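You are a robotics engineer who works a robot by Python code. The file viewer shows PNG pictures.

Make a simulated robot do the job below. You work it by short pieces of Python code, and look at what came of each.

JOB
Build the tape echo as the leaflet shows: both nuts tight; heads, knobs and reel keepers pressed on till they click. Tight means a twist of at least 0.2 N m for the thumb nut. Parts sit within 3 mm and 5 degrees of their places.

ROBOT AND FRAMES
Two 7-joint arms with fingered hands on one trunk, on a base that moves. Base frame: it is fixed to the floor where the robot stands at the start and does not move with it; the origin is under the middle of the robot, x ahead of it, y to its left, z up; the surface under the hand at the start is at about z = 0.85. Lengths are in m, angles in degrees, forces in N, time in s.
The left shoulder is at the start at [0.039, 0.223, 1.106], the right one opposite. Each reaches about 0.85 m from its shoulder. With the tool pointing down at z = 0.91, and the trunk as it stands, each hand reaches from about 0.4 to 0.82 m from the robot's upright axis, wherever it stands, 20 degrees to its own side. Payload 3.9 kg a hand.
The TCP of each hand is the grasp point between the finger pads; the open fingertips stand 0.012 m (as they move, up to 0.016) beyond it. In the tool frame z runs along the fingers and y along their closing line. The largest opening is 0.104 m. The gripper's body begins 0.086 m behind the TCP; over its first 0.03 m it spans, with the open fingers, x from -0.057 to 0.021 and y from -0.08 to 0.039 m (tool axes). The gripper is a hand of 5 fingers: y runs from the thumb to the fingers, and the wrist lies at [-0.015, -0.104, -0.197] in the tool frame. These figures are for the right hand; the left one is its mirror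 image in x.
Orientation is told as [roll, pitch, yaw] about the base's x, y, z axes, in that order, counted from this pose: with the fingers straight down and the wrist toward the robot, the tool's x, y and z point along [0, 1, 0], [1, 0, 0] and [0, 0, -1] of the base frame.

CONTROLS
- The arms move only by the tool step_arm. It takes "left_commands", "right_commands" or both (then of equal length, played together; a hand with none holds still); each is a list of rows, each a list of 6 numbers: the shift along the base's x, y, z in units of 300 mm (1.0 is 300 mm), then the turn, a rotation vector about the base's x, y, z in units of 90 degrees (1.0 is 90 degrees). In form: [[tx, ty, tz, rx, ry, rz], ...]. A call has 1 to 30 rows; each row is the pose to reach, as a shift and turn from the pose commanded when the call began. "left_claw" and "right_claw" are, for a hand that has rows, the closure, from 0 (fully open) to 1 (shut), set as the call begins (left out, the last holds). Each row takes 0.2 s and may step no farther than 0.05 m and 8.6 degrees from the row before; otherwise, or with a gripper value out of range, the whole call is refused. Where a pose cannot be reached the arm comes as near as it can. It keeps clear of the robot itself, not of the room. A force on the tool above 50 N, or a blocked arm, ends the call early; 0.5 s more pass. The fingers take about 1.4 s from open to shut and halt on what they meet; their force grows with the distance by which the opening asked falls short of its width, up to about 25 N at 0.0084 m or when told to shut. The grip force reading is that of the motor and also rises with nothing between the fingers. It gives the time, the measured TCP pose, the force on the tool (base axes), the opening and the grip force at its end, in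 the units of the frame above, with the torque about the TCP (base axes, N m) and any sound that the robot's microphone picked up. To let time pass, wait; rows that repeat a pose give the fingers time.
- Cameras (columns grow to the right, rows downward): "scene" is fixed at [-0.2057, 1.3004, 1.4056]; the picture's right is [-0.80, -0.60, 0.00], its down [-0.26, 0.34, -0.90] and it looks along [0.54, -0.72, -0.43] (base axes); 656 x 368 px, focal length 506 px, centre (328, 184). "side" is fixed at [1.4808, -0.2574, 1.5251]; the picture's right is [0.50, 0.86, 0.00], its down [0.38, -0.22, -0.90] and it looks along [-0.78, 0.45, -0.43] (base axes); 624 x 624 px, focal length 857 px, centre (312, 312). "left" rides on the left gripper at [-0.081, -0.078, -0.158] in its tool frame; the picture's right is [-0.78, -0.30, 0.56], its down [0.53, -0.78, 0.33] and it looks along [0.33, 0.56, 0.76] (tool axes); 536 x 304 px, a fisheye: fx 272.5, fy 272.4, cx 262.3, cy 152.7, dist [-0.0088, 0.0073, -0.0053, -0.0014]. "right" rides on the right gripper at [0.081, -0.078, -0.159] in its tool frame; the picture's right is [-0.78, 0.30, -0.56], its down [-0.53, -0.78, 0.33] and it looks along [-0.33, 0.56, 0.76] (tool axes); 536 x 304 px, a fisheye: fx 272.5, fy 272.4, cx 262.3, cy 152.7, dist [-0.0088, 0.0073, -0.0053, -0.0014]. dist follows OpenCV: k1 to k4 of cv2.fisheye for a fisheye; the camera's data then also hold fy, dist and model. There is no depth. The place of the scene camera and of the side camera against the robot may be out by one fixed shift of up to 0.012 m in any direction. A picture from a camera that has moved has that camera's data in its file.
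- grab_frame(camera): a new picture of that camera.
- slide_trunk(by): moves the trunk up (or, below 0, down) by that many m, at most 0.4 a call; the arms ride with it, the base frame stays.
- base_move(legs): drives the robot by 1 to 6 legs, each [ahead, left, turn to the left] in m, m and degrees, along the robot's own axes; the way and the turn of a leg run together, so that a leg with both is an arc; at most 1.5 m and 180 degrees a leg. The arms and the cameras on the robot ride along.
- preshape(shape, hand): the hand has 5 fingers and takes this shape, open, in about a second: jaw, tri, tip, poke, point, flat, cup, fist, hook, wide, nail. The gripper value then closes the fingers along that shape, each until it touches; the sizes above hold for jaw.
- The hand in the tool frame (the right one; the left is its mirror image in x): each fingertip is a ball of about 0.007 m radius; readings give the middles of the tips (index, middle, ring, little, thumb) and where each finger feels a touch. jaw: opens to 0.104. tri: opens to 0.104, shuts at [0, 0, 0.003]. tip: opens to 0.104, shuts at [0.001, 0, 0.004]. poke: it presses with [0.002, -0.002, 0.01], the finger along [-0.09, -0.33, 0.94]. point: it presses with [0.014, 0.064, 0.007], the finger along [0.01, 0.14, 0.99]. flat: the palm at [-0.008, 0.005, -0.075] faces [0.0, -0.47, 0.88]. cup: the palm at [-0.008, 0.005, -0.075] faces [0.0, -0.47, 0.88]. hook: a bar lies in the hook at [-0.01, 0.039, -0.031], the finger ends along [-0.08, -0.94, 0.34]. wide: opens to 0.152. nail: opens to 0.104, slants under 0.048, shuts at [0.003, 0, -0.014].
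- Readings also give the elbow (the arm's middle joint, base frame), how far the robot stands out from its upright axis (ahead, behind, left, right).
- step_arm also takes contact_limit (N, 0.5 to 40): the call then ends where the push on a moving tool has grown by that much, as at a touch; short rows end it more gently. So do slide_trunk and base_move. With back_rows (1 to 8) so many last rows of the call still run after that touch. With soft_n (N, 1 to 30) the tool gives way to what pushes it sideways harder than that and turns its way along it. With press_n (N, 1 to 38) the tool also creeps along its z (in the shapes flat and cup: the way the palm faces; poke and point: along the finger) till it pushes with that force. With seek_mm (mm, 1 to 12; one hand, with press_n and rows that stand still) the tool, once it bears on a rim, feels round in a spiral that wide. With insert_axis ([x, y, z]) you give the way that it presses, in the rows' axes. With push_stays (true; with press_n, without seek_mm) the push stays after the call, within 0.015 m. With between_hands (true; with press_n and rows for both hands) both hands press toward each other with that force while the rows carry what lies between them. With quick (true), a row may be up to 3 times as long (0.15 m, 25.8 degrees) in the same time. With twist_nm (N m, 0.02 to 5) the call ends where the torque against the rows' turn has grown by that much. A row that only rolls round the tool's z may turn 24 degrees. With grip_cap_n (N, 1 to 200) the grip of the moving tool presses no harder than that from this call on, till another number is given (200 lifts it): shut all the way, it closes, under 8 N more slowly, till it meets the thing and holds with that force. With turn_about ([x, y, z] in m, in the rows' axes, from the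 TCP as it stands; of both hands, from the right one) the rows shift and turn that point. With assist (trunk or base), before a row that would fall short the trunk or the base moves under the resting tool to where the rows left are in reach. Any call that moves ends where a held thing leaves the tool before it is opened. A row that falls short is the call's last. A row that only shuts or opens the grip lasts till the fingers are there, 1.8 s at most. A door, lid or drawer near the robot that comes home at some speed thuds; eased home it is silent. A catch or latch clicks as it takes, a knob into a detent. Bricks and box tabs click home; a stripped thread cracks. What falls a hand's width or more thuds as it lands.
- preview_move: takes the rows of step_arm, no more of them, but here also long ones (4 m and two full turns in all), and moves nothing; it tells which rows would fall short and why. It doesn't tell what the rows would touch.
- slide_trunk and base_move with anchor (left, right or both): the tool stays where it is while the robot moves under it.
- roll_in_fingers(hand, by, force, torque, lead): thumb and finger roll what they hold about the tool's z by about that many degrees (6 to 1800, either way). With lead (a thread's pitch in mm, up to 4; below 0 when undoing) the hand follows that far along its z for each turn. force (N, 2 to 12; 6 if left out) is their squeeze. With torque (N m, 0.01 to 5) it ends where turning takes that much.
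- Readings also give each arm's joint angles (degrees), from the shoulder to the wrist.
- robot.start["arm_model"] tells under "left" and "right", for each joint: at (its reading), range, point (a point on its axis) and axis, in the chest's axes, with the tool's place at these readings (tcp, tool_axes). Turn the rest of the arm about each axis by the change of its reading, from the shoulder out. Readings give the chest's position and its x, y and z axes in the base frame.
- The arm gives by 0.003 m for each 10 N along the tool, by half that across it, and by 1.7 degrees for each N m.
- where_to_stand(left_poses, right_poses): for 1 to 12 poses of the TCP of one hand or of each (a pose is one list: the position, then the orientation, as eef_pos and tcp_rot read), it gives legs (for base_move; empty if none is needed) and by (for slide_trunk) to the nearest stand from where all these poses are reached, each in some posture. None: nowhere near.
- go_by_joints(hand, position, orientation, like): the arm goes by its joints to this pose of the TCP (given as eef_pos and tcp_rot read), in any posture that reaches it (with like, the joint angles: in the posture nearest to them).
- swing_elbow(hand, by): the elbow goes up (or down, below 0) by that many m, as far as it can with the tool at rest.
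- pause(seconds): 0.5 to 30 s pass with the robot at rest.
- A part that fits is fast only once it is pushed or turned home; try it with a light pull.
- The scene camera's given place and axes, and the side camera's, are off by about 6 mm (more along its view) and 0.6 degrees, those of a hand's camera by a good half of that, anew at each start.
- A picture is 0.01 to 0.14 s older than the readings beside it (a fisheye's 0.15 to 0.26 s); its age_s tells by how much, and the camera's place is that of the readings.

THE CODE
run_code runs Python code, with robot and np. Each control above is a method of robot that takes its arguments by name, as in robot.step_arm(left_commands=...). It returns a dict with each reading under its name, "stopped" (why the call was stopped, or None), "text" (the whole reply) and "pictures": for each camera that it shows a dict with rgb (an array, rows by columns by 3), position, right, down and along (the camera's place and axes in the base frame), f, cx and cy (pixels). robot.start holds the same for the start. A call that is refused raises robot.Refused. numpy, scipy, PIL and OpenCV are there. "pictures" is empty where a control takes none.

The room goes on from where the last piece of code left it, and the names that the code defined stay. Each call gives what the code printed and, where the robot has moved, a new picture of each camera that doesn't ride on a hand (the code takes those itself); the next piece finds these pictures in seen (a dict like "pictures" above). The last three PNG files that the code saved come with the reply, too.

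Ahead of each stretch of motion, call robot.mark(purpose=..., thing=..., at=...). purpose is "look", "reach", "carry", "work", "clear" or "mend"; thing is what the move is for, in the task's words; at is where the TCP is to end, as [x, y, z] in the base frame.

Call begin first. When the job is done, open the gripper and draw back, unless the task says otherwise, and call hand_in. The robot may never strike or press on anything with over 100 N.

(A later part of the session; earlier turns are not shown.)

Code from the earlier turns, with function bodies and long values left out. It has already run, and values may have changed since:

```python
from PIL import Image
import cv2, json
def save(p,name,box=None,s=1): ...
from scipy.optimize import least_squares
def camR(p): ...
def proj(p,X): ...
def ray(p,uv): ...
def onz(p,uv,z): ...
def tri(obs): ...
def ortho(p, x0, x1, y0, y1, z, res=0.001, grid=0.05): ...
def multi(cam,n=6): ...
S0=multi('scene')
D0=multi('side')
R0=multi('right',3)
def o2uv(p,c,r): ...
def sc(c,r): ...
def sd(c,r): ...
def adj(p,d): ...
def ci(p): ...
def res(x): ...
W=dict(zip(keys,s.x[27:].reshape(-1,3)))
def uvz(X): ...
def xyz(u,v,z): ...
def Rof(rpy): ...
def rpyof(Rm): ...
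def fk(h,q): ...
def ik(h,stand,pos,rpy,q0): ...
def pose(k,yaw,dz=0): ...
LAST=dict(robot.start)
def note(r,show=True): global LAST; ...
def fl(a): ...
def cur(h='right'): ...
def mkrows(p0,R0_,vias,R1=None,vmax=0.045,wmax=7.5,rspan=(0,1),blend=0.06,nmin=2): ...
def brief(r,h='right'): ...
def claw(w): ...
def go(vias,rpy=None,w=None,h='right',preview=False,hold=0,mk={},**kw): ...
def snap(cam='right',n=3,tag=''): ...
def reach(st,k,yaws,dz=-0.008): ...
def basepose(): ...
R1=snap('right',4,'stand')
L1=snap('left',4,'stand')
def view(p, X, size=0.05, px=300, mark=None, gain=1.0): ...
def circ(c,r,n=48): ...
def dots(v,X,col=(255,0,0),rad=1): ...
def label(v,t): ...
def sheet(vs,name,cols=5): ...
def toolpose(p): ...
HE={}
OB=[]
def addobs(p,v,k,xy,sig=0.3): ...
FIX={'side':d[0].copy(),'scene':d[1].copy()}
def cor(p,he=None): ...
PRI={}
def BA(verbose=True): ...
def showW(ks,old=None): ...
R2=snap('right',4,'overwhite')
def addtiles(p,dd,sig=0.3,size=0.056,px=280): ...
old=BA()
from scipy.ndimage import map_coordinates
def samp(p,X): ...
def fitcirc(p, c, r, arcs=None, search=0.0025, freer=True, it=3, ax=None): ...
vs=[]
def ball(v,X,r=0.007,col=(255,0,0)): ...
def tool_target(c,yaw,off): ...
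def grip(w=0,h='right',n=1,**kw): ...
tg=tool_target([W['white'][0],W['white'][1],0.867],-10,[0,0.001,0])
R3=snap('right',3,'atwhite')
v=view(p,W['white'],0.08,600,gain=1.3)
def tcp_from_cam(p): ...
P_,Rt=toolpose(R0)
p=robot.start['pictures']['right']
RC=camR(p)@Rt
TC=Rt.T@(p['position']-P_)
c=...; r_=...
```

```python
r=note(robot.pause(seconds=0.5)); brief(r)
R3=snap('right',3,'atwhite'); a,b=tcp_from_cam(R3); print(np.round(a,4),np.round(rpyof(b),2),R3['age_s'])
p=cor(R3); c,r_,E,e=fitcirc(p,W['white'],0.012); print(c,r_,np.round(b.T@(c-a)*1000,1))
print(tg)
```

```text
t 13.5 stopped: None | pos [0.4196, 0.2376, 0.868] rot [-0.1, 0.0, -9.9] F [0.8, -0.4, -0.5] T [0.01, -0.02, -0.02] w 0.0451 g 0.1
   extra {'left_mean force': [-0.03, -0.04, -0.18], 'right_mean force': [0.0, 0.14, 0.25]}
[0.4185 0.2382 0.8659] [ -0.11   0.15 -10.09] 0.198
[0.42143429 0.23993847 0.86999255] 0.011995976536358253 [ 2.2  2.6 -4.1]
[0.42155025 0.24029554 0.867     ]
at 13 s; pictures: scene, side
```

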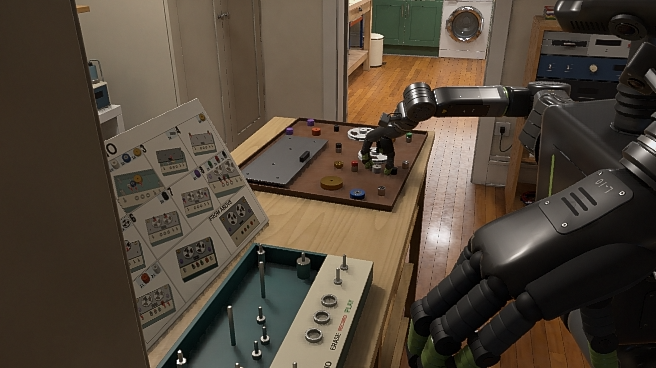

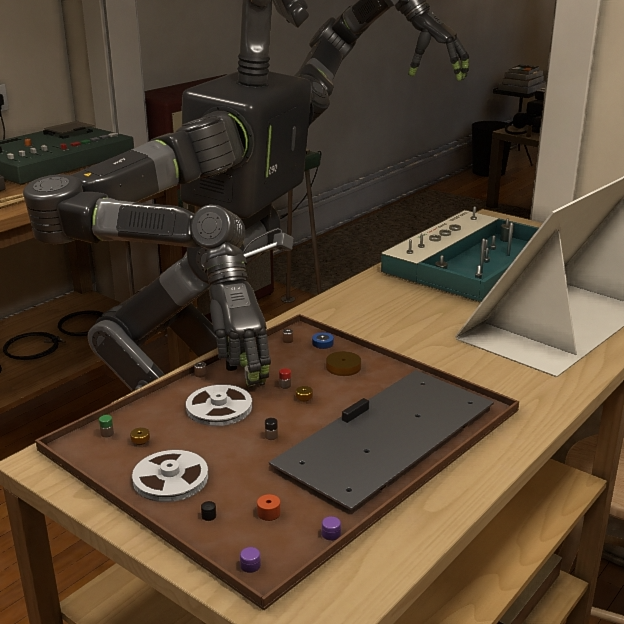

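```python
def shift(dv,w=None,h='right',n=1,hold=0,rv=(0,0,0),**kw):
    rows=[fl(np.r_[np.array(dv)*(i+1)/n/0.3,np.array(rv)*(i+1)/n/90]) for i in range(n)]; rows+=[rows[-1]]*hold
    a={h+'_commands':rows}
    if w is not None: a[h+'_claw']=claw(w)
    r=note(robot.step_arm(**a,**kw)); brief(r,h); return r
Rt=cur()[1]
robot.mark(purpose='reach',thing='white pulley',at=fl(tg))
r=shift(Rt@np.array([0.002,0.0016,0]),w=0,hold=4,grip_cap_n=18); print(r['text'])
R4=snap('right',3,'gripwhite'); a,b=tcp_from_cam(R4); print(np.round(a,4),np.round(rpyof(b),2))
p=cor(R4); c,r_,E,e=fitcirc(p,W['white'],0.012); print(c,r_,np.round(b.T@(c-a)*1000,1))
v=view(p,W['white'],0.08,600,gain=1.3); dots(v,circ(c,r_)); 
for i in (0,1,4): ball(v,a+b@np.array(LAST['right_fingertips'][i]))
save(v,'a.png')
```

```text
t 14.9 stopped: None | pos [0.4211, 0.2397, 0.8674] rot [-0.1, 0.0, -9.9] F [0.0, 0.2, 0.7] T [0.03, 0.0, 0.03] w 0.0167 g 15.9
   extra {'left_mean force': [-0.08, 0.09, -0.01], 'right_mean force': [-0.28, 0.05, 0.08], 'right_touch': [[0.0049, 0.0113, 0.004], [-0.0044, 0.0095, 0.004], None, None, [-0.0012, -0.0105, 0.003]], "right joints allow a turn about the tool's z of": [310.0, -30.0]}
clock: 14.9
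left_eef_pos: [-0.1573, 1.0203, 1.1568]
left_tcp_rot: [-0.1, -0.1, 35.6]
left_ft_force: [-1.1, -0.4, 0.4]
left_mean force: [-0.08, 0.09, -0.01]
left_wrist_torque: [0.02, 0.02, 0.02]
left_grip_width: 0.1035
left_gripper_force: 0.0
left_shape: jaw
left_fingertips: [[-0.0062, 0.0587, 0.0027], [0.0115, 0.0588, 0.0046], [0.0282, 0.0595, -0.0002], [0.0442, 0.0574, -0.0197], [0.0001, -0.0594, 0.0028]]
left_joint angles: [49.8, 108.5, 1.4, 119.7, 110.2, -88.1, 28.6]
left_elbow: [-0.5022, 0.9469, 1.1926]
right_eef_pos: [0.4211, 0.2397, 0.8674]
right_tcp_rot: [-0.1, 0.0, -9.9]
right_ft_force: [0.0, 0.2, 0.7]
right_mean force: [-0.28, 0.05, 0.08]
right_wrist_torque: [0.03, 0.0, 0.03]
right_grip_width: 0.0167
right_gripper_force: 15.9
right_shape: tri
right_fingertips: [[0.0089, 0.0143, 0.0032], [-0.0081, 0.0144, 0.0034], [-0.025, -0.0073, -0.0549], [-0.0362, -0.0077, -0.0615], [0.0, -0.0169, 0.0029]]
right_touch: [[0.0049, 0.0113, 0.004], [-0.0044, 0.0095, 0.004], -, -, [-0.0012, -0.0105, 0.003]]
right_joint angles: [113.8, 112.8, -109.1, 118.4, -127.9, 69.4, -122.4]
right_elbow: [0.0779, 0.0565, 1.0626]
right joints allow a turn about the tool's z of: [310.0, -30.0]
trunk travel left (down, up): [-0.225, 0.166]
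robot x, y, heading: [-0.1766, 0.5235, 35.5]
stands out: [0.382, 0.407, 0.609, 0.641]
chest position: [-0.1793, 0.524, 1.1075]
chest axes: [[0.8091, 0.5788, -0.1021], [-0.5818, 0.8133, 0.0003], [0.0832, 0.0591, 0.9948]]
[0.421  0.2395 0.8673] [ -0.09   0.19 -10.07]
[0.42104936 0.23951115 0.86999255] 0.012009551876562103 [ 0.   0.1 -2.7]
at 15 s; pictures: scene, side, a.png
```

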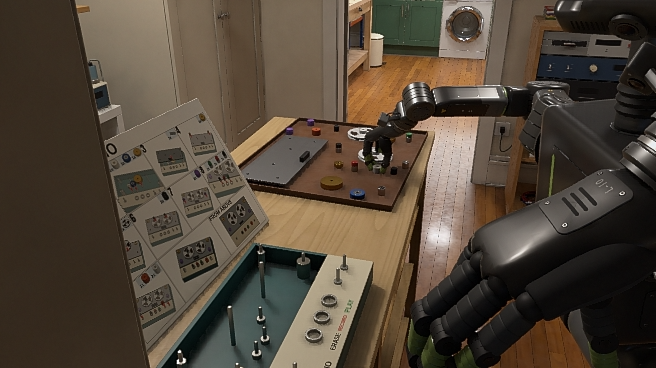

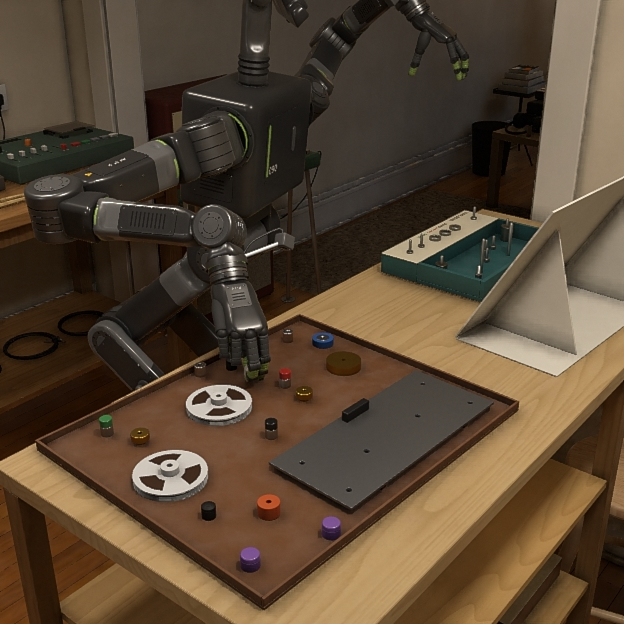

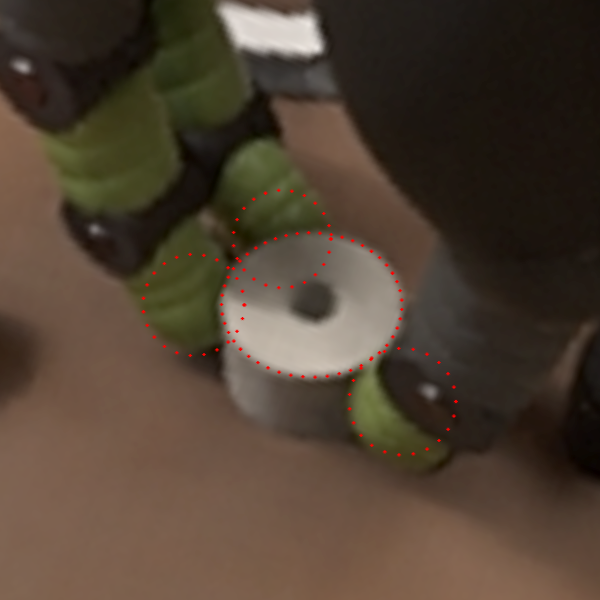

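```python
import os
print(sorted(os.listdir('.'))[:60])
def fixed(cam,n=4,tag=''):
    p=multi(cam,n); p['cam']=cam; p['tag']=tag; p['state']=dict(LAST); return p
Sg=fixed('scene'); Dg=fixed('side')
P_,Rt=cur()
vs=[view(cor(q),P_+Rt@np.array([-0.01,0,-0.04]),0.14,700,gain=1.6) for q in (Sg,Dg)]
sheet(vs,'a.png',2); VS=vs
```

```text
['.link', '.mark', '.new', '.shown', 'a.png', 'b.png', 'c.png', 'l.png', 'now.json', 'pics', 'printed.txt', 'r.png']
at 15 s; pictures: a.png
```

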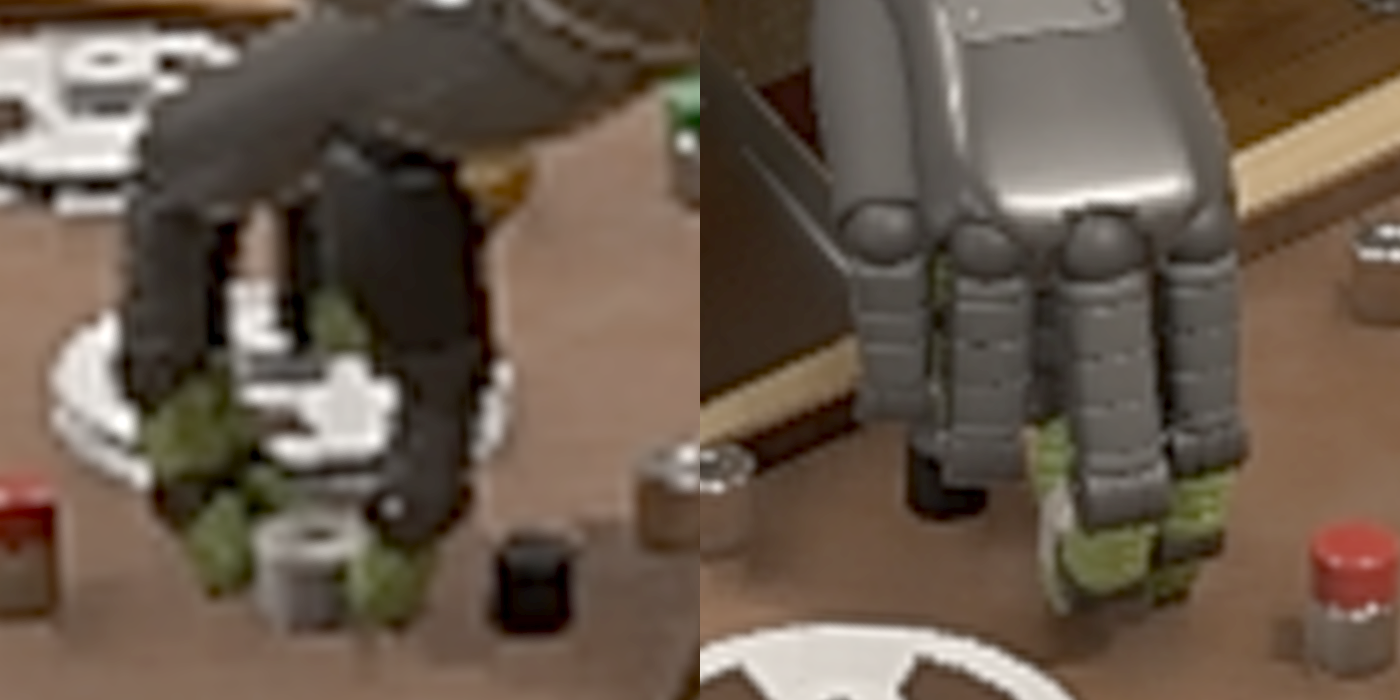

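```python
fs=sorted(os.listdir('pics')); print(len(fs),fs[:200])
```

```text
162 ['000_left.json', '000_left.png', '000_right.json', '000_right.png', '000_scene.json', '000_scene.png', '000_side.json', '000_side.png', '001_scene.json', '001_scene.png', '001_side.json', '001_side.png', '002_left.json', '002_left.png', '003_right.json', '003_right.png', '004_scene.json', '004_scene.png', '005_scene.json', '005_scene.png', '006_scene.json', '006_scene.png', '007_scene.json', '007_scene.png', '008_scene.json', '008_scene.png', '009_scene.json', '009_scene.png', '010_side.json', '010_side.png', '011_side.json', '011_side.png', '012_side.json', '012_side.png', '013_side.json', '013_side.png', '014_side.json', '014_side.png', '015_side.json', '015_side.png', '016_left.json', '016_left.png', '017_left.json', '017_left.png', '018_left.json', '018_left.png', '019_right.json', '019_right.png', '020_right.json', '020_right.png', '021_right.json', '021_right.png', '027_scene.json', '027_scene.png', '027_side.json', '027_side.png', '029_right.json', '029_right.png', '030_right.json', '030_right.png', '031_side.json', '031_side.png', '032_side.json', '032_side.png', '033_side.json', '033_side.png', '034_scene.json', '034_scene.png', '034_side.json', '034_side.png', '036_scene.json', '036_scene.png', '036_side.json', '036_side.png', '038_right.json', '038_right.png', '039_right.json', '039_right.png', '040_right.json', '040_right.png', '041_right.json', '041_right.png', '042_left.json', '042_left.png', '043_left.json', '043_left.png', '044_left.json', '044_left.png', '045_left.json', '045_left.png', '046_scene.json', '046_scene.png', '046_side.json', '046_side.png', '048_scene.json', '048_scene.png', '048_side.json', '048_side.png', '050_right.json', '050_right.png', '051_right.json',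 '051_right.png', '052_right.json', '052_right.png', '053_right.json', '053_right.png', '054_scene.json', '054_scene.png', '054_side.json', '054_side.png', '056_right.json', '056_right.png', '057_right.json', '057_right.png', '058_right.json', '058_right.png', '059_scene.json', '059_scene.png', '059_side.json', '059_side.png', '060_right.json', '060_right.png', '061_right.json', '061_right.png', '062_right.json', '062_right.png', '064_right.json', '064_right.png', '065_right.json', '065_right.png', '066_right.json', '066_right.png', '067_scene.json', '067_scene.png', '067_side.json', '067_side.png', '069_right.json', '069_right.png', '070_right.json', '070_right.png', '071_right.json', '071_right.png', '072_scene.json', '072_scene.png', '072_side.json', '072_side.png', '073_scene.json', '073_scene.png', '074_scene.json', '074_scene.png', '075_scene.json', '075_scene.png', '076_scene.json', '076_scene.png', '077_side.json', '077_side.png', '078_side.json', '078_side.png', '079_side.json', '079_side.png', '080_side.json', '080_side.png']
at 15 s; pictures: none, as the robot has not moved
```

```python
def oldpic(n,base):
    q=dict(base); q['rgb']=np.array(Image.open('pics/%s.png'%n).convert('RGB')); return q
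Pa,Ra=toolpose(R1); Pb,Rb=toolpose(R0)
va=view(cor(oldpic('046_scene',S0)),Pa+Ra@np.array([-0.01,0,-0.04]),0.16,700,gain=1.8)
vb=view(cor(oldpic('032_side',D0)),Pb+Rb@np.array([-0.01,0,-0.04]),0.16,700,gain=1.6)
vc=view(cor(oldpic('046_side',D0)),Pa+Ra@np.array([-0.01,0,-0.04]),0.16,700,gain=1.6)
vd=view(cor(R1),Pa+Ra@np.array([-0.01,0,-0.04]),0.16,700,gain=1.8)
sheet([va,vb,vc,vd],'a.png',2)
```

```text
at 15 s; pictures: a.png
```

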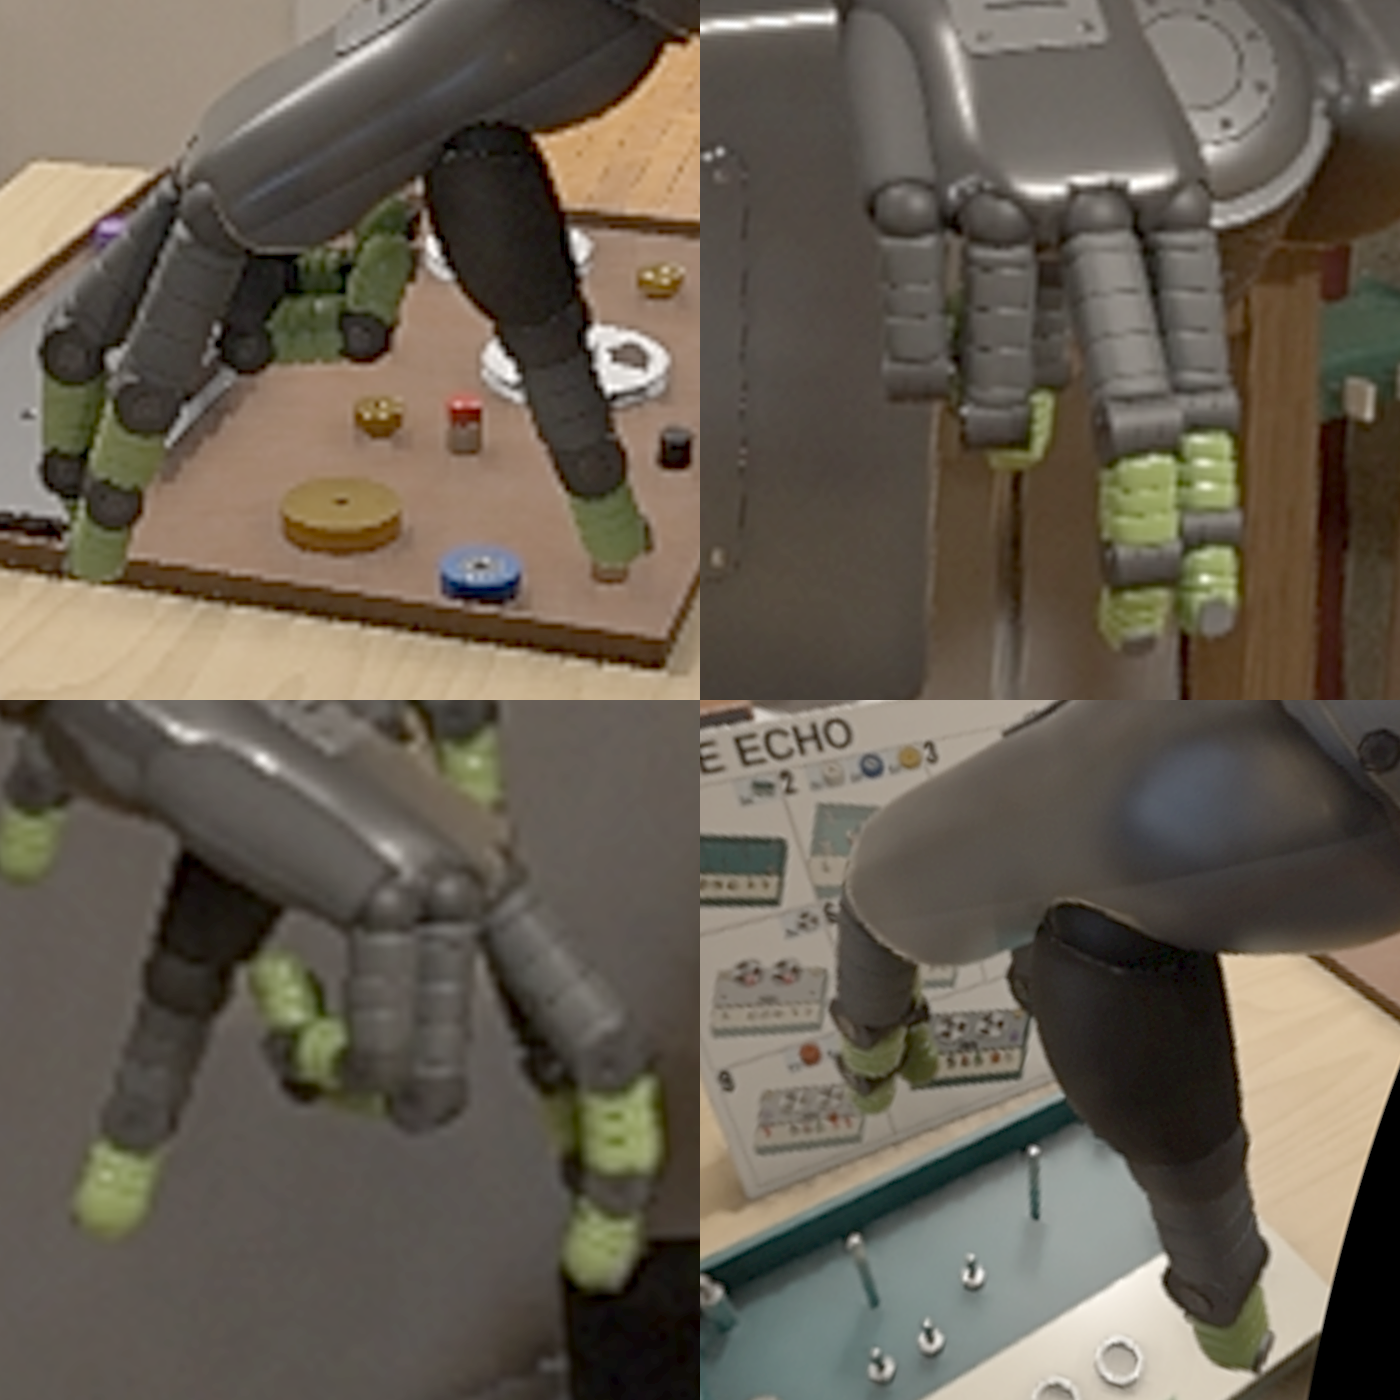

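```python
def totool(v,P,Rm):
    q=dict(v); q['position']=Rm.T@(v['position']-P)
    for k in ('right','down','along'): q[k]=Rm.T@v[k]
    return q
ta,tb,tc,td=totool(va,Pa,Ra),totool(vb,Pb,Rb),totool(vc,Pa,Ra),totool(vd,Pa,Ra)
t0,t1=[totool(v,P_,Rt) for v in VS]
a,b=tcp_from_cam(R4); t4=totool(view(cor(R4),W['white'],0.08,600),a,b)
for k,ob in dict(ringPIP=[(ta,(247,345)),(tb,(297,422)),(tc,(428,400)),(t1,(283,460))],litPIP=[(tb,(217,377)),(tc,(378,372)),(t1,(192,400))],ringDIP=[(ta,(365,335)),(tc,(305,385))],
   ringMCP=[(tb,(297,215)),(tc,(450,195)),(t1,(288,243))],
   idxPIP=[(t0,(158,390)),(t1,(506,445)),(t4,(50,75))],idxDIP=[(t0,(183,495)),(t1,(490,535)),(t4,(118,228))],midPIPopen=[(ta,(72,352)),(tb,(438,425)),(tc,(620,365))],idxPIPopen=[(ta,(145,400)),(tb,(502,408)),(td,(160,318))],
   thIP=[(t0,(420,495)),(t4,(445,385))],thIPopen=[(ta,(597,465)),(tc,(135,420)),(td,(515,580))],idxMCP=[(ta,(215,210)),(tb,(478,210)),(t1,(500,232))]).items():
    X,e=tri(ob); print(k,np.round(X*1000,1),np.abs(e).max())
```

```text
ringPIP [-30.2  24.5 -32.5] 7.8
litPIP [-46.4  16.7 -42.5] 1.5
ringDIP [-31.1  -4.  -35.4] 2.7
ringMCP [-30.7  28.9 -81.4] 3.5
idxPIP [ 13.8  31.  -31.2] 5.5
idxDIP [12.5 24.8 -8.1] 3.8
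midPIPopen [ -9.2  63.  -40.5] 8.4
idxPIPopen [ 11.4  44.4 -37.3] 4.0
thIP [  6.7 -30.3 -22.1] 15.0
thIPopen [  1.3 -55.7 -17.6] 4.5
idxMCP [ 11.1  29.5 -79.8] 7.0
at 15 s; pictures: none, as the robot has not moved
```

```python
Xm,e=tri([(tb,(400,208)),(t1,(400,245)),(tc,(500,200))]); Xp,_=tri([(ta,(72,352)),(tb,(438,425)),(tc,(620,365))]); Lp=np.linalg.norm(Xp-Xm)
dr=ray(t1,(420,497)); o=t1['position']-Xm; bq=o@dr; tt=-bq-np.array([1,-1])*np.sqrt(max(bq*bq-o@o+Lp*Lp,0)); print(Xm,Lp,[np.round((t1['position']+dr*t)*1000,1) for t in tt])
def carry(tg,yaw,zc=0.985,rpy=None,hold=2,vmax=0.045,**kw):
    p0=cur()[0]; tg=np.asarray(tg,float); dirv=np.r_[(tg-p0)[:2],0]; dirv/=np.linalg.norm(dirv)
    return go([np.r_[p0[:2],zc],np.r_[tg[:2],zc],tg],rpy or [0,0,yaw],hold=hold,mk=dict(rspan=(0.08,0.88),blend=0.06,vmax=vmax),**kw)
tg=np.r_[W['aW'][:2],0.925]
carry(tg,35,zc=1.0,preview=True,hold=0)
```

```text
[-0.00921063  0.03411654 -0.0799141 ] 0.04884079789666623 [array([-13.1,  63.8, -41.3]), array([ -9.8,  52.2, -34.6])]
23 rows; every row is in reach
right fingertips at the last pose, as now bent (base frame): [[0.214, 0.932, 0.922], [0.222, 0.917, 0.922], [0.215, 0.891, 0.981], [0.221, 0.881, 0.988], [0.192, 0.906, 0.923]]
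at 15 s; pictures: scene, side
```

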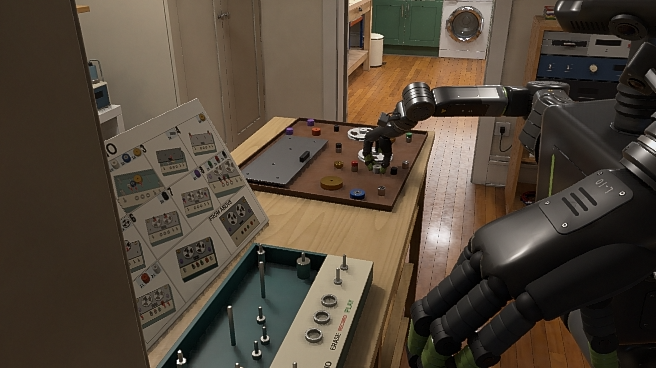

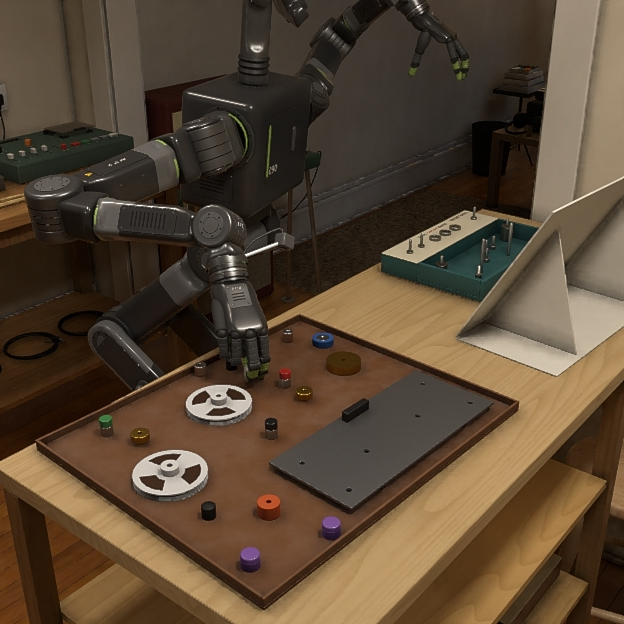

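```python
robot.mark(purpose='carry',thing='white pulley',at=fl(np.r_[W['aW'][:2],0.885]))
r=carry(tg,35,zc=0.99)
def allcams(tag):
    return dict(right=snap('right',3,tag),scene=fixed('scene',4,tag),side=fixed('side',4,tag),left=snap('left',3,tag))
C=allcams('hovW'); a,b=tcp_from_cam(C['right']); print(np.round(a,4),np.round(rpyof(b),2),tg,r['right_joint angles'],r['right_fingertips'])
top=(a+cur()[0])/2+b@np.array([0,0.0001,-0.0027])
vs=[]
for k in C:
    v=view(cor(C[k]),top-[0,0,0.02],0.12,600,gain=1.4); dots(v,circ(top,0.012,24)); dots(v,[W[q] for q in ('aW','aB','aF','spL')],(0,255,255),1.5); vs.append(v)
sheet(vs,'a.png',2); save(C['right'],'b.png',s=2.5)
```

```text
t 20.8 stopped: None | pos [0.2053, 0.9146, 0.926] rot [-0.4, -0.1, 34.9] F [1.0, -0.3, -0.4] T [0.0, 0.0, 0.02] w 0.0146 g 18.0
   extra {'left_mean force': [-0.06, 0.05, 0.03], 'right_mean force': [-0.15, -0.31, -0.18], 'right_touch': [[0.0074, 0.0116, 0.0031], [-0.0067, 0.0106, 0.0055], None, None, [-0.0001, -0.0085, 0.0027]], "right joints allow a turn about the tool's z of": [60.0, -60.0]}
[0.2038 0.9147 0.9265] [-0.3   0.12 34.91] [0.20539824 0.91525444 0.925     ] [104.7, 1.9, -98.1, 83.4, -117.4, 79.5, -93.5] [[0.0088, 0.0136, 0.0029], [-0.0088, 0.013, 0.0025], [-0.0257, -0.004, -0.0658], [-0.0367, -0.005, -0.0714], [0.0, -0.0133, 0.0018]]
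at 21 s; pictures: scene, side, a.png, b.png
```

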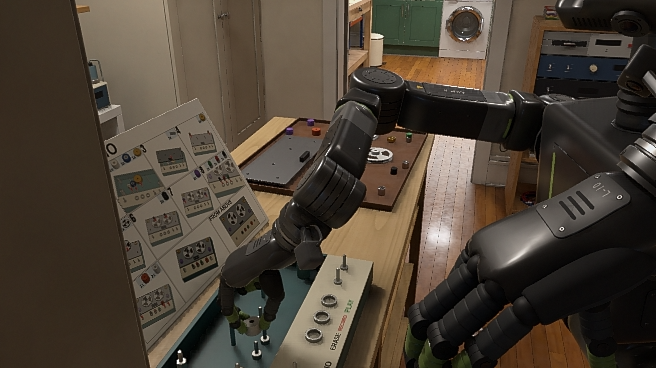

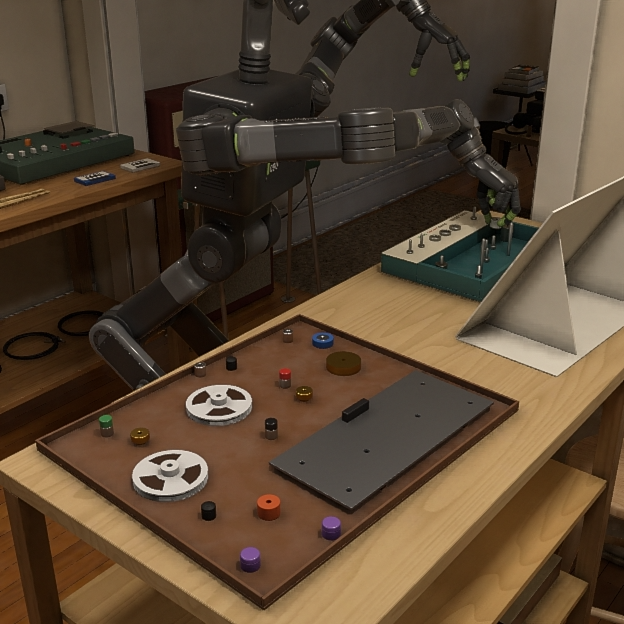

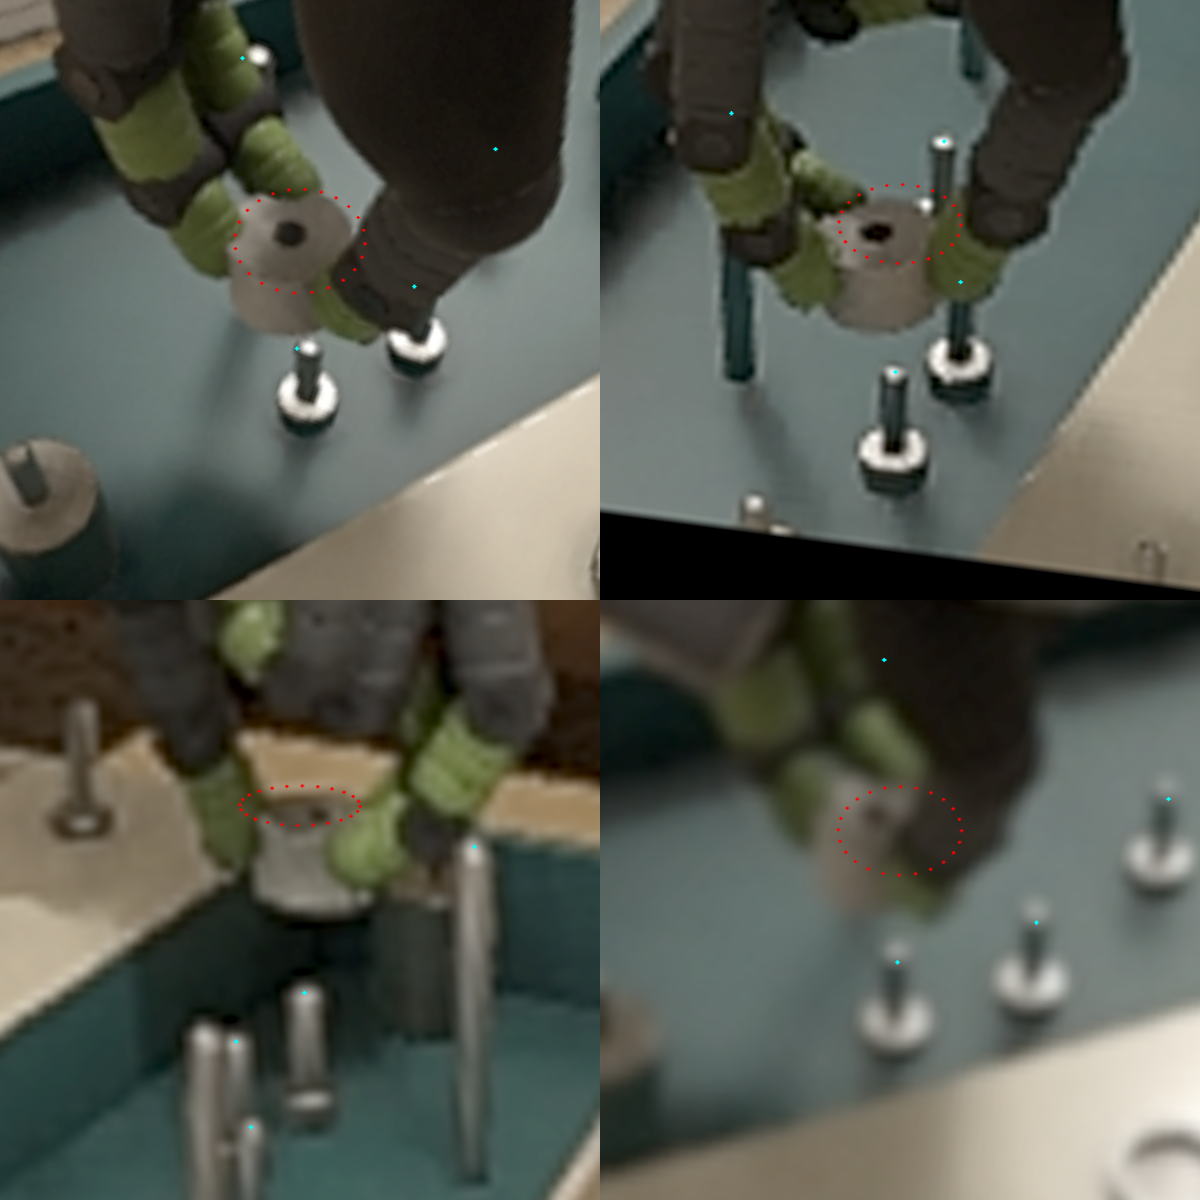

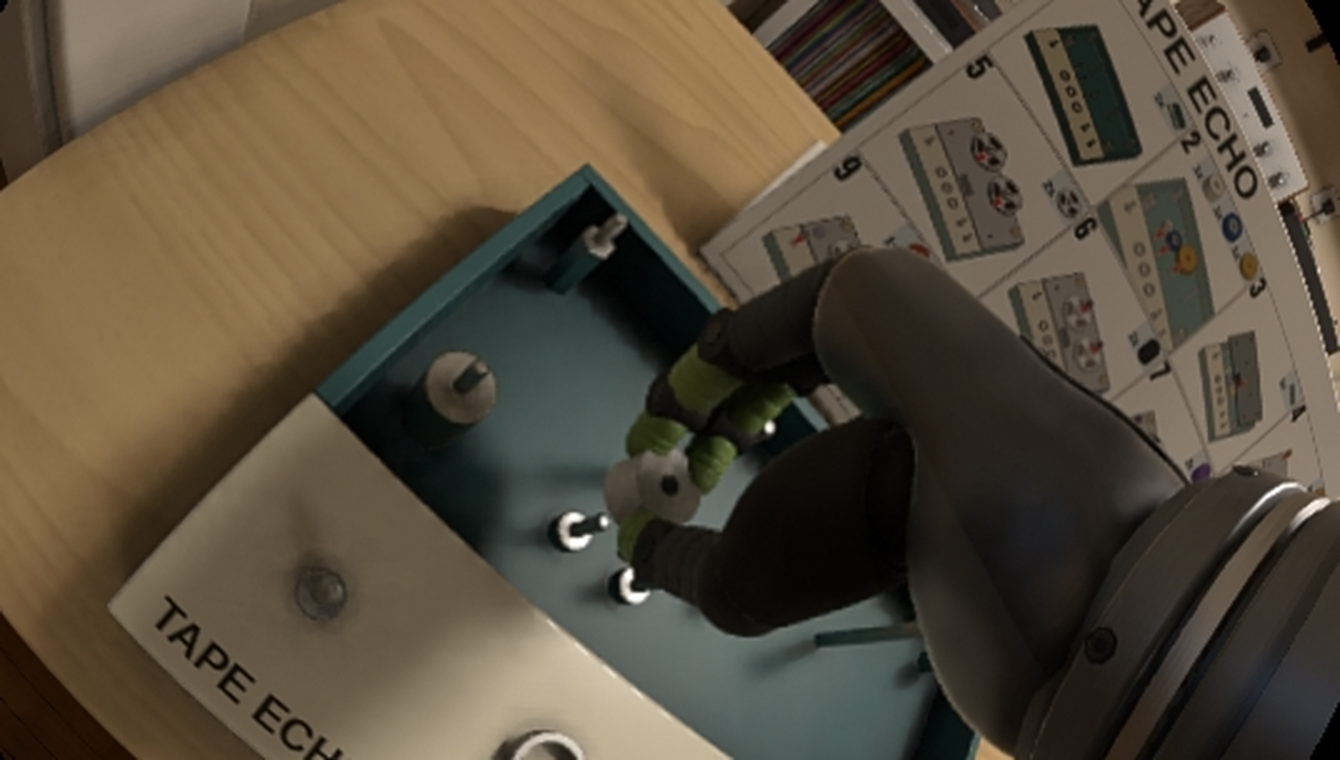

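```python
def cor(p,he=None,pp=True):
    c=p.get('cam')
    if c in FIX: return adj(p,FIX[c] if he is None else he)
    if c not in HE: return p
    he=HE[c] if he is None else he; Rm=camR(p)
    q=adj(p,np.r_[Rm.T@he[:3],Rm.T@he[3:]])
    if pp and 'pp' in p: q=adj(q,p['pp'])
    return q
SAMEZ=[['h%d'%i for i in range(1,7)],['aW','aB','aF'],['aWc','aBc','aFc'],['spL','spR'],['gL','gR'],['gLc','gRc'],['tL','tR'],['kL','kO','kR'],['kLc','kOc','kRc'],['sK','sR','sG'],['red','green','black'],['nutA','nutB'],['reelA','reelB'],['keepA','keepB'],['purpA','purpB'],['knobA','knobB']]
for q in (R1,L1,R2): q['sig']=0.002
def BA(verbose=True):
    names=sorted({o[1] for o in OB}); pics=[]
    for o in OB:
        if not any(o[0] is q for q in pics): pics.append(o[0])
    grp=[[o for o in OB if o[0] is p] for p in pics]
    idx=[np.array([names.index(o[1]) for o in g]) for g in grp]; uvs=[np.array([o[2] for o in g]) for g in grp]; sg=[np.array([o[3] for o in g])[:,None] for g in grp]
    cn=['side','scene','right','left']; nP=len(pics); ps=np.array([p.get('sig',0.0009) for p in pics])[:,None]
    zi=[[names.index(k) for k in g if k in names] for g in SAMEZ]; zi=[g for g in zi if len(g)>1]
    xy=np.array([(names.index(k),names.index(k[:-1])) for k in names if k.endswith('c') and k[:-1] in names],int).reshape(-1,2)
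    def f(x,det=False):
        c=x[:24].reshape(4,6); sh=x[24:27]; pp=x[27:27+6*nP].reshape(-1,6); X=x[27+6*nP:].reshape(-1,3); r=[]; E=[]
        for i,p in enumerate(pics):
            q=cor(p,c[cn.index(p['cam'])],False)
            if p['cam'] in HE: q=adj(q,pp[i])
            e=proj(q,X[idx[i]])-uvs[i]; E.append(e); r.append((e/sg[i]).ravel())
        if det: return E
        r+=[((c[:2,:3]-sh)/0.005).ravel(),(c[:2,3:]/0.007).ravel(),(c[2:,:3]/0.0025).ravel(),(c[2:,3:]/0.004).ravel(),sh/0.006,(pp[:,:3]/ps).ravel(),(pp[:,3:]/0.002).ravel()]
        for g in zi: z=X[g,2]; r.append((z-z.mean())/0.0002)
        r.append(((X[xy[:,0],:2]-X[xy[:,1],:2])/0.00005).ravel())
        for k,(v,s) in PRI.items(): r.append((X[names.index(k)]-v)/s)
        for cam,uv,T,s in TOOLOB:
            q=cor(TOOLCAM[cam],c[cn.index(cam)],False); r.append((proj(q,T)-uv)/s)
        return np.concatenate(r)
    x0=np.r_[FIX['side'],FIX['scene'],HE['right'],HE['left'],np.zeros(3),np.array([p.get('pp',np.zeros(6)) for p in pics]).ravel(),np.array([W[k] for k in names]).ravel()]
    s=least_squares(f,x0,loss='soft_l1',x_scale=0.001,max_nfev=25)
    c=s.x[:24].reshape(4,6); FIX['side'],FIX['scene'],HE['right'],HE['left']=[a.copy() for a in c]
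    X=s.x[27+6*nP:].reshape(-1,3); old=dict(W); pp=s.x[27:27+6*nP].reshape(-1,6)
    for k,a in zip(names,X): W[k]=a
    for p,a in zip(pics,pp):
        if p['cam'] in HE: p['pp']=a.copy()
    if verbose:
        print('cams mm',np.round(c[:,:3]*1000,1).tolist(),'deg',np.round(np.degrees(c[:,3:]),2).tolist())
        print([(p['cam'][0]+p.get('tag',''),round(float(np.sqrt(np.mean(e**2))),2),np.round(a[:3]*1000,1).tolist()) for p,e,a in zip(pics,f(s.x,True),pp)])
    return old
TOOLOB=[]
TOOLCAM={'right':dict({k:R0[k] for k in ('f','fy','cx','cy','dist','model')},cam='right',position=TC,right=RC[0],down=RC[1],along=RC[2])}
for k in ('aW','aB','aF'): W[k+'c']=np.r_[W[k][:2],0.869]
for k in ('gL','gR'): W[k+'c']=np.r_[W[k][:2],0.894]
for k in ('kL','kO','kR'): W[k+'c']=np.r_[W[k][:2],0.898]
def tiles(p,ks,name,size=0.042,px=280,gain=1.4,cols=5):
    vs=[]
    for k in ks:
        v=view(cor(p),W[k],size,px,gain=gain); dots(v,W[k],rad=1.5); label(v,k); vs.append(v)
    if name: sheet(vs,name,cols)
    return vs
vs=tiles(C['right'],['aW','aWc','aBc','spL','gL','gLc','tL','kL','kLc','sK'],None)+tiles(S0,['aW','aWc','aB','aBc','aF','aFc','gR','gRc','kOc','kRc'],None)+tiles(R1,['aWc','aBc','aFc','gLc','kLc'],None)
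sheet(vs,'a.png',5)
```

```text
at 21 s; pictures: a.png
```

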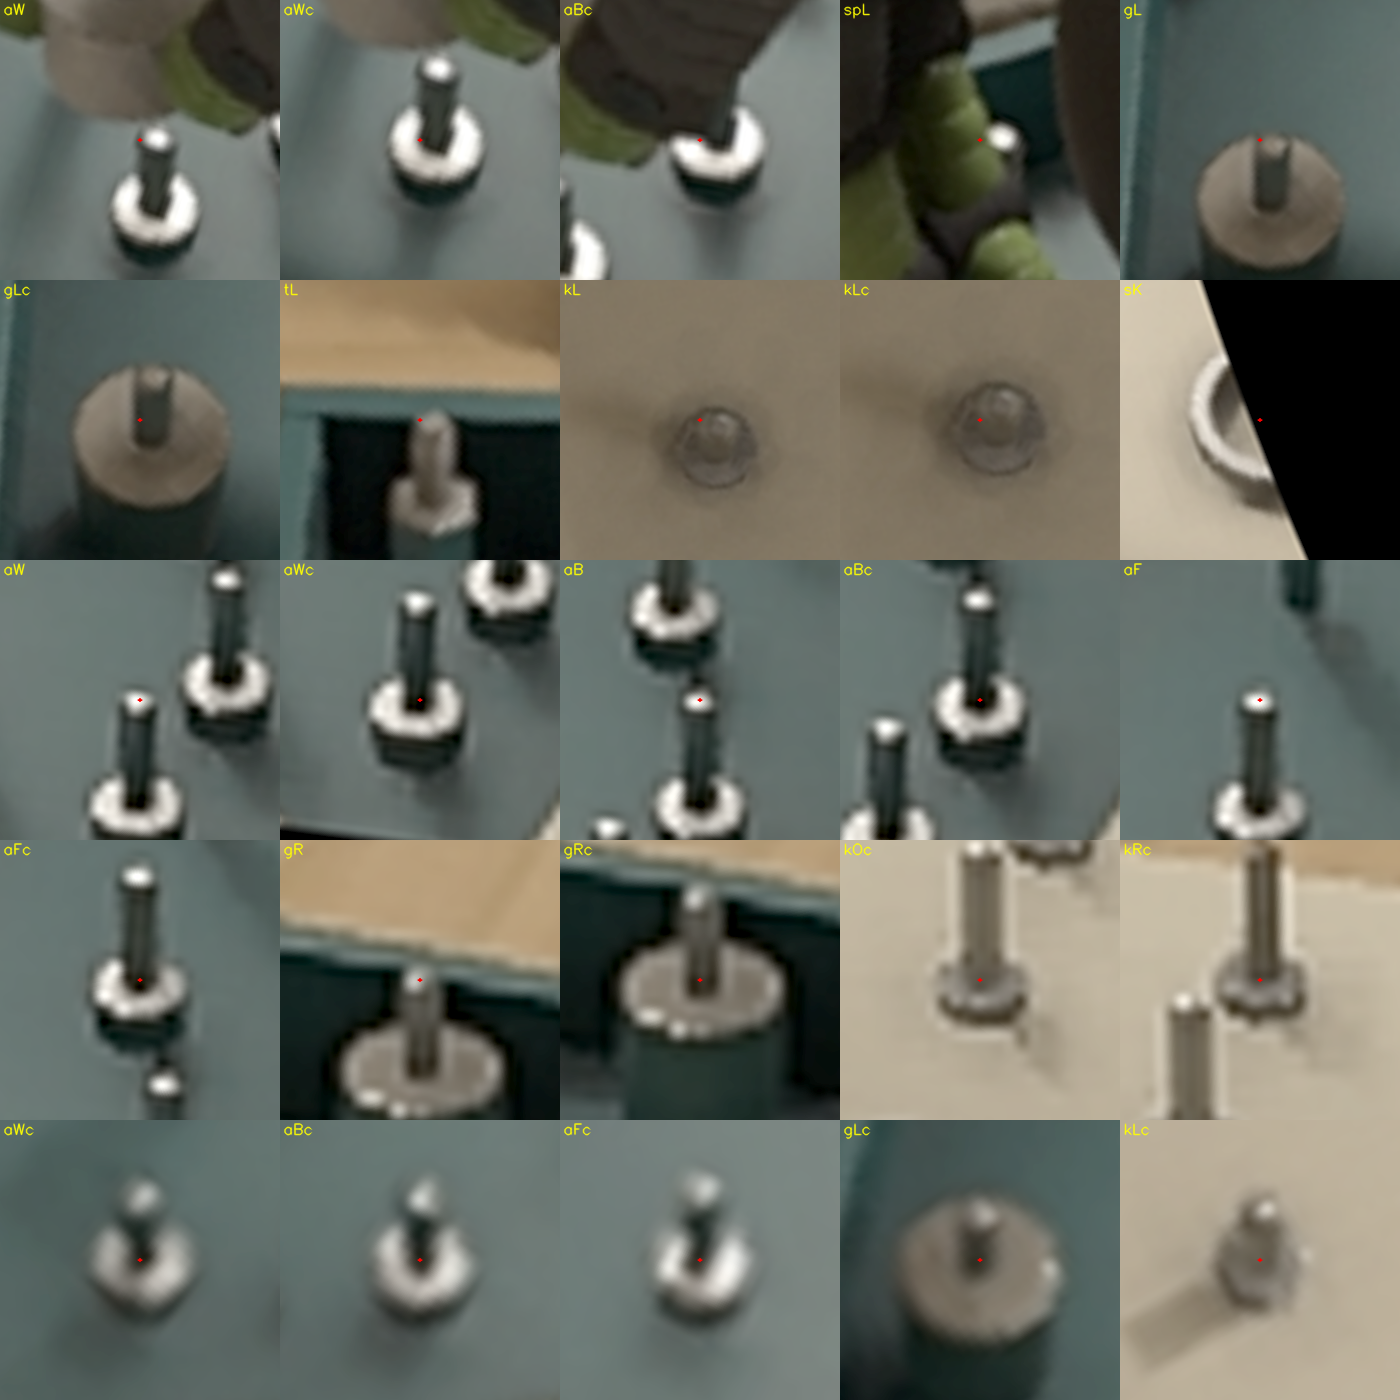

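```python
addtiles(C['right'],dict(aW=(156,141),aWc=(156,146),aBc=(158,145),spL=(161,140),gL=(152,147),gLc=(152,156),tL=(155,144),kL=(158,148),kLc=(158,148)),0.3,0.042)
OB[:]=[o for o in OB if not (o[0] is S0 and o[1] in ('aW','aB','aF','gR'))]
addtiles(S0,dict(aW=(137,143),aWc=(136,149),aB=(139,142),aBc=(140,148),aF=(140,142),aFc=(139,148),gR=(141,140),gRc=(142,149),kOc=(142,149),kRc=(142,143)),0.25,0.042)
addtiles(R1,dict(aWc=(142,147),aBc=(143,147),aFc=(142,147),gLc=(141,148),kLc=(140,143)),0.3,0.042)
VV={k:view(cor(C[k]),top-[0,0,0.02],0.12,600) for k in C}
for k,xy in dict(aW=(298,352),aB=(435,314),aF=(566,190),aWc=(297,420),aBc=(432,382),aFc=(560,258)).items(): addobs(C['left'],VV['left'],k,xy,0.3)
def topix(p,v,xy): return proj(cor(p),v['position']+ray(v,xy)*0.3)
hobs=[(C[k],topix(C[k],VV[k],xy)) for k,xy in dict(right=(290,234),scene=(277,232),side=(316,213),left=(275,218)).items()]
# the settled picture at the pick
c,r_,E,e=fitcirc(cor(R3),W['white'],0.012); OB.append((R3,'white',proj(cor(R3),c),0.2))
for k,r0 in (('blue',0.018),('fly',0.028),('nutA',0.0125),('knobA',0.009)):
    uv=proj(cor(R3),W[k])
    if 25<uv[0]<510 and 25<uv[1]<280:
        c,r_,E,e=fitcirc(cor(R3),W[k],r0); print(k,np.round((c-W[k])*1000,1),r_,e); OB.append((R3,k,proj(cor(R3),c),0.25))
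old=BA(); showW(['aW','aWc','aB','aF','spL','gL','gLc','white','blue','fly'],old)
X,e=tri([(cor(p),uv) for p,uv in hobs]); print(X,e,'offset',np.round((W['aW']-X)*1000,2))
a,b=tcp_from_cam(C['right']); q=cor(TOOLCAM['right']); 
for z in (-0.001,-0.002,-0.003): print(z,np.round(onz(q,hobs[0][1],z)*1000,1))
print('by reading',np.round(cur()[1].T@(X-cur()[0])*1000,1))
```

```text
blue [-1.1 -1.3  0. ] 0.01777581222560816 0.0442021659868217
fly [-1.6 -1.2  0. ] 0.02805177801197671 0.046125583140124896
nutA [-1.6 -0.7  0. ] 0.012507056887184387 0.045901851783239495
knobA [-0.8 -1.   0. ] 0.008853590840689766 0.03808516816587544
cams mm [[-0.8, -4.4, 5.6], [-4.7, -6.1, 0.9], [-1.7, 2.0, -0.7], [0.1, -1.3, -0.2]] deg [[-0.06, -0.0, 0.28], [0.21, 0.12, 0.03], [-0.1, -0.25, 0.07], [0.09, 0.35, 0.0]]
[('s', 0.21, [-0.0, 0.0, -0.0]), ('s', 0.23, [0.0, 0.0, -0.0]), ('rstart', 0.25, [-0.6, -0.3, 0.3]), ('lstart', 0.29, [0.6, 0.3, 0.1]), ('rstand', 0.11, [-0.5, -1.1, -0.2]), ('lstand', 0.21, [1.0, -1.5, 0.5]), ('roverwhite', 0.08, [-1.0, -0.3, -1.0]), ('rhovW', 0.08, [0.5, 0.6, -0.5]), ('lhovW', 0.09, [-0.3, -0.3, -0.1]), ('ratwhite', 0.04, [0.0, 0.4, 0.3])]
aW [0.2062 0.9142 0.8901] uv [0.5064 0.7886] [ 0.8 -1.   0.9]
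aWc [0.2062 0.9142 0.8684] uv [0.5064 0.7886] [ 0.8 -1.  -0.6]
aB [0.2172 0.8853 0.8902] uv [0.5069 0.7576] [ 0.5 -1.2  0.9]
aF [0.2539 0.8558 0.8901] uv [0.5312 0.7174] [ 0.5 -1.1  0.9]
spL [0.2516 0.9169 0.9325] uv [0.55   0.7755] [ 0.6 -1.6  1.1]
gL [0.1812 0.9725 0.9102] uv [0.5029 0.8519] [ 0.6 -1.2  1.4]
gLc [0.1812 0.9725 0.893 ] uv [0.5029 0.8519] [ 0.6 -1.2 -1. ]
white [0.4232 0.2396 0.8704] uv [0.4796 0.0804] [ 0.6 -0.5  0.4]
blue [0.3831 0.3914 0.8664] uv [0.4939 0.2368] [ 0.5 -1.   0.6]
fly [0.4691 0.379  0.8687] uv [0.5704 0.1958] [ 0.3 -0.8  0.4]
[0.20731327 0.91753058 0.92859735] [array([-0.9,  0.7]), array([-0. ,  0.2]), array([ 0.6, -0.2]), array([ 0.4, -0.1])] offset [ -1.14  -3.3  -38.48]
-0.001 [-1.3  5.5 -1. ]
-0.002 [-0.8  4.9 -2. ]
-0.003 [-0.3  4.4 -3. ]
by reading [ 1.2  3.3 -2.6]
at 21 s; pictures: none, as the robot has not moved
```

```python
q=cor(R4,np.array([-2.4e-3,3.5e-3,-0.8e-3,*np.radians([-0.04,-0.33,0.13])]),False); c,_,_,_=fitcirc(q,[0.42105,0.23951,0.87],0.012)
TOOLOB[:]=[('right',proj(q,c),np.array([0,0.0003,-0.0028]),0.9),('right',hobs[0][1],np.array([0.0003,0.0026,-0.0028]),0.9)]
old=BA()
def wtri(obs,sig):
    X0=tri(obs)[0]
    o=least_squares(lambda X:np.concatenate([(proj(p,X)-uv)/s for (p,uv),s in zip(obs,sig)]),X0,x_scale=0.001)
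    cov=np.linalg.inv(o.jac.T@o.jac)
    return o.x,[np.round(proj(p,o.x)-uv,2).tolist() for p,uv in obs],np.round(np.sqrt(np.diag(cov))*1000,2)
X,e,sd_=wtri([(cor(p),uv) for p,uv in hobs],[0.3,0.25,0.5,0.5]); print(X,e,sd_,'offset',np.round((W['aW']-X)*1000,2))
vs=[]
for k in C:
    v=view(cor(C[k]),X-[0,0,0.008],0.05,600,gain=1.5); dots(v,circ(X,0.0125,36)); dots(v,circ(X-[0,0,0.016],0.0125,36),(0,255,0)); dots(v,circ(X,0.0032,12)); vs.append(v)
sheet(vs,'a.png',2)
```

```text
cams mm [[-2.3, -3.9, 4.6], [-5.5, -6.8, -0.0], [-2.5, 3.2, -0.5], [0.7, -0.5, -0.0]] deg [[-0.06, -0.01, 0.29], [0.22, 0.13, 0.04], [-0.1, -0.27, 0.07], [0.06, 0.36, 0.01]]
[('s', 0.21, [0.0, 0.0, -0.0]), ('s', 0.22, [-0.0, -0.0, -0.0]), ('rstart', 0.25, [-0.5, -0.3, 0.3]), ('lstart', 0.29, [0.5, 0.2, 0.0]), ('rstand', 0.11, [-0.4, -0.9, -0.2]), ('lstand', 0.2, [1.0, -1.5, 0.4]), ('roverwhite', 0.08, [-0.9, -0.5, -0.9]), ('rhovW', 0.08, [0.5, 0.9, -0.5]), ('lhovW', 0.09, [-0.3, -0.3, -0.1]), ('ratwhite', 0.04, [0.0, 0.3, 0.3])]
[0.20671568 0.91718181 0.92822884] [[-0.23, 0.24], [-0.25, -0.14], [0.72, -0.39], [0.33, -0.45]] [0.45 0.23 0.53] offset [ -1.53  -3.36 -38.95]
at 21 s; pictures: a.png
```

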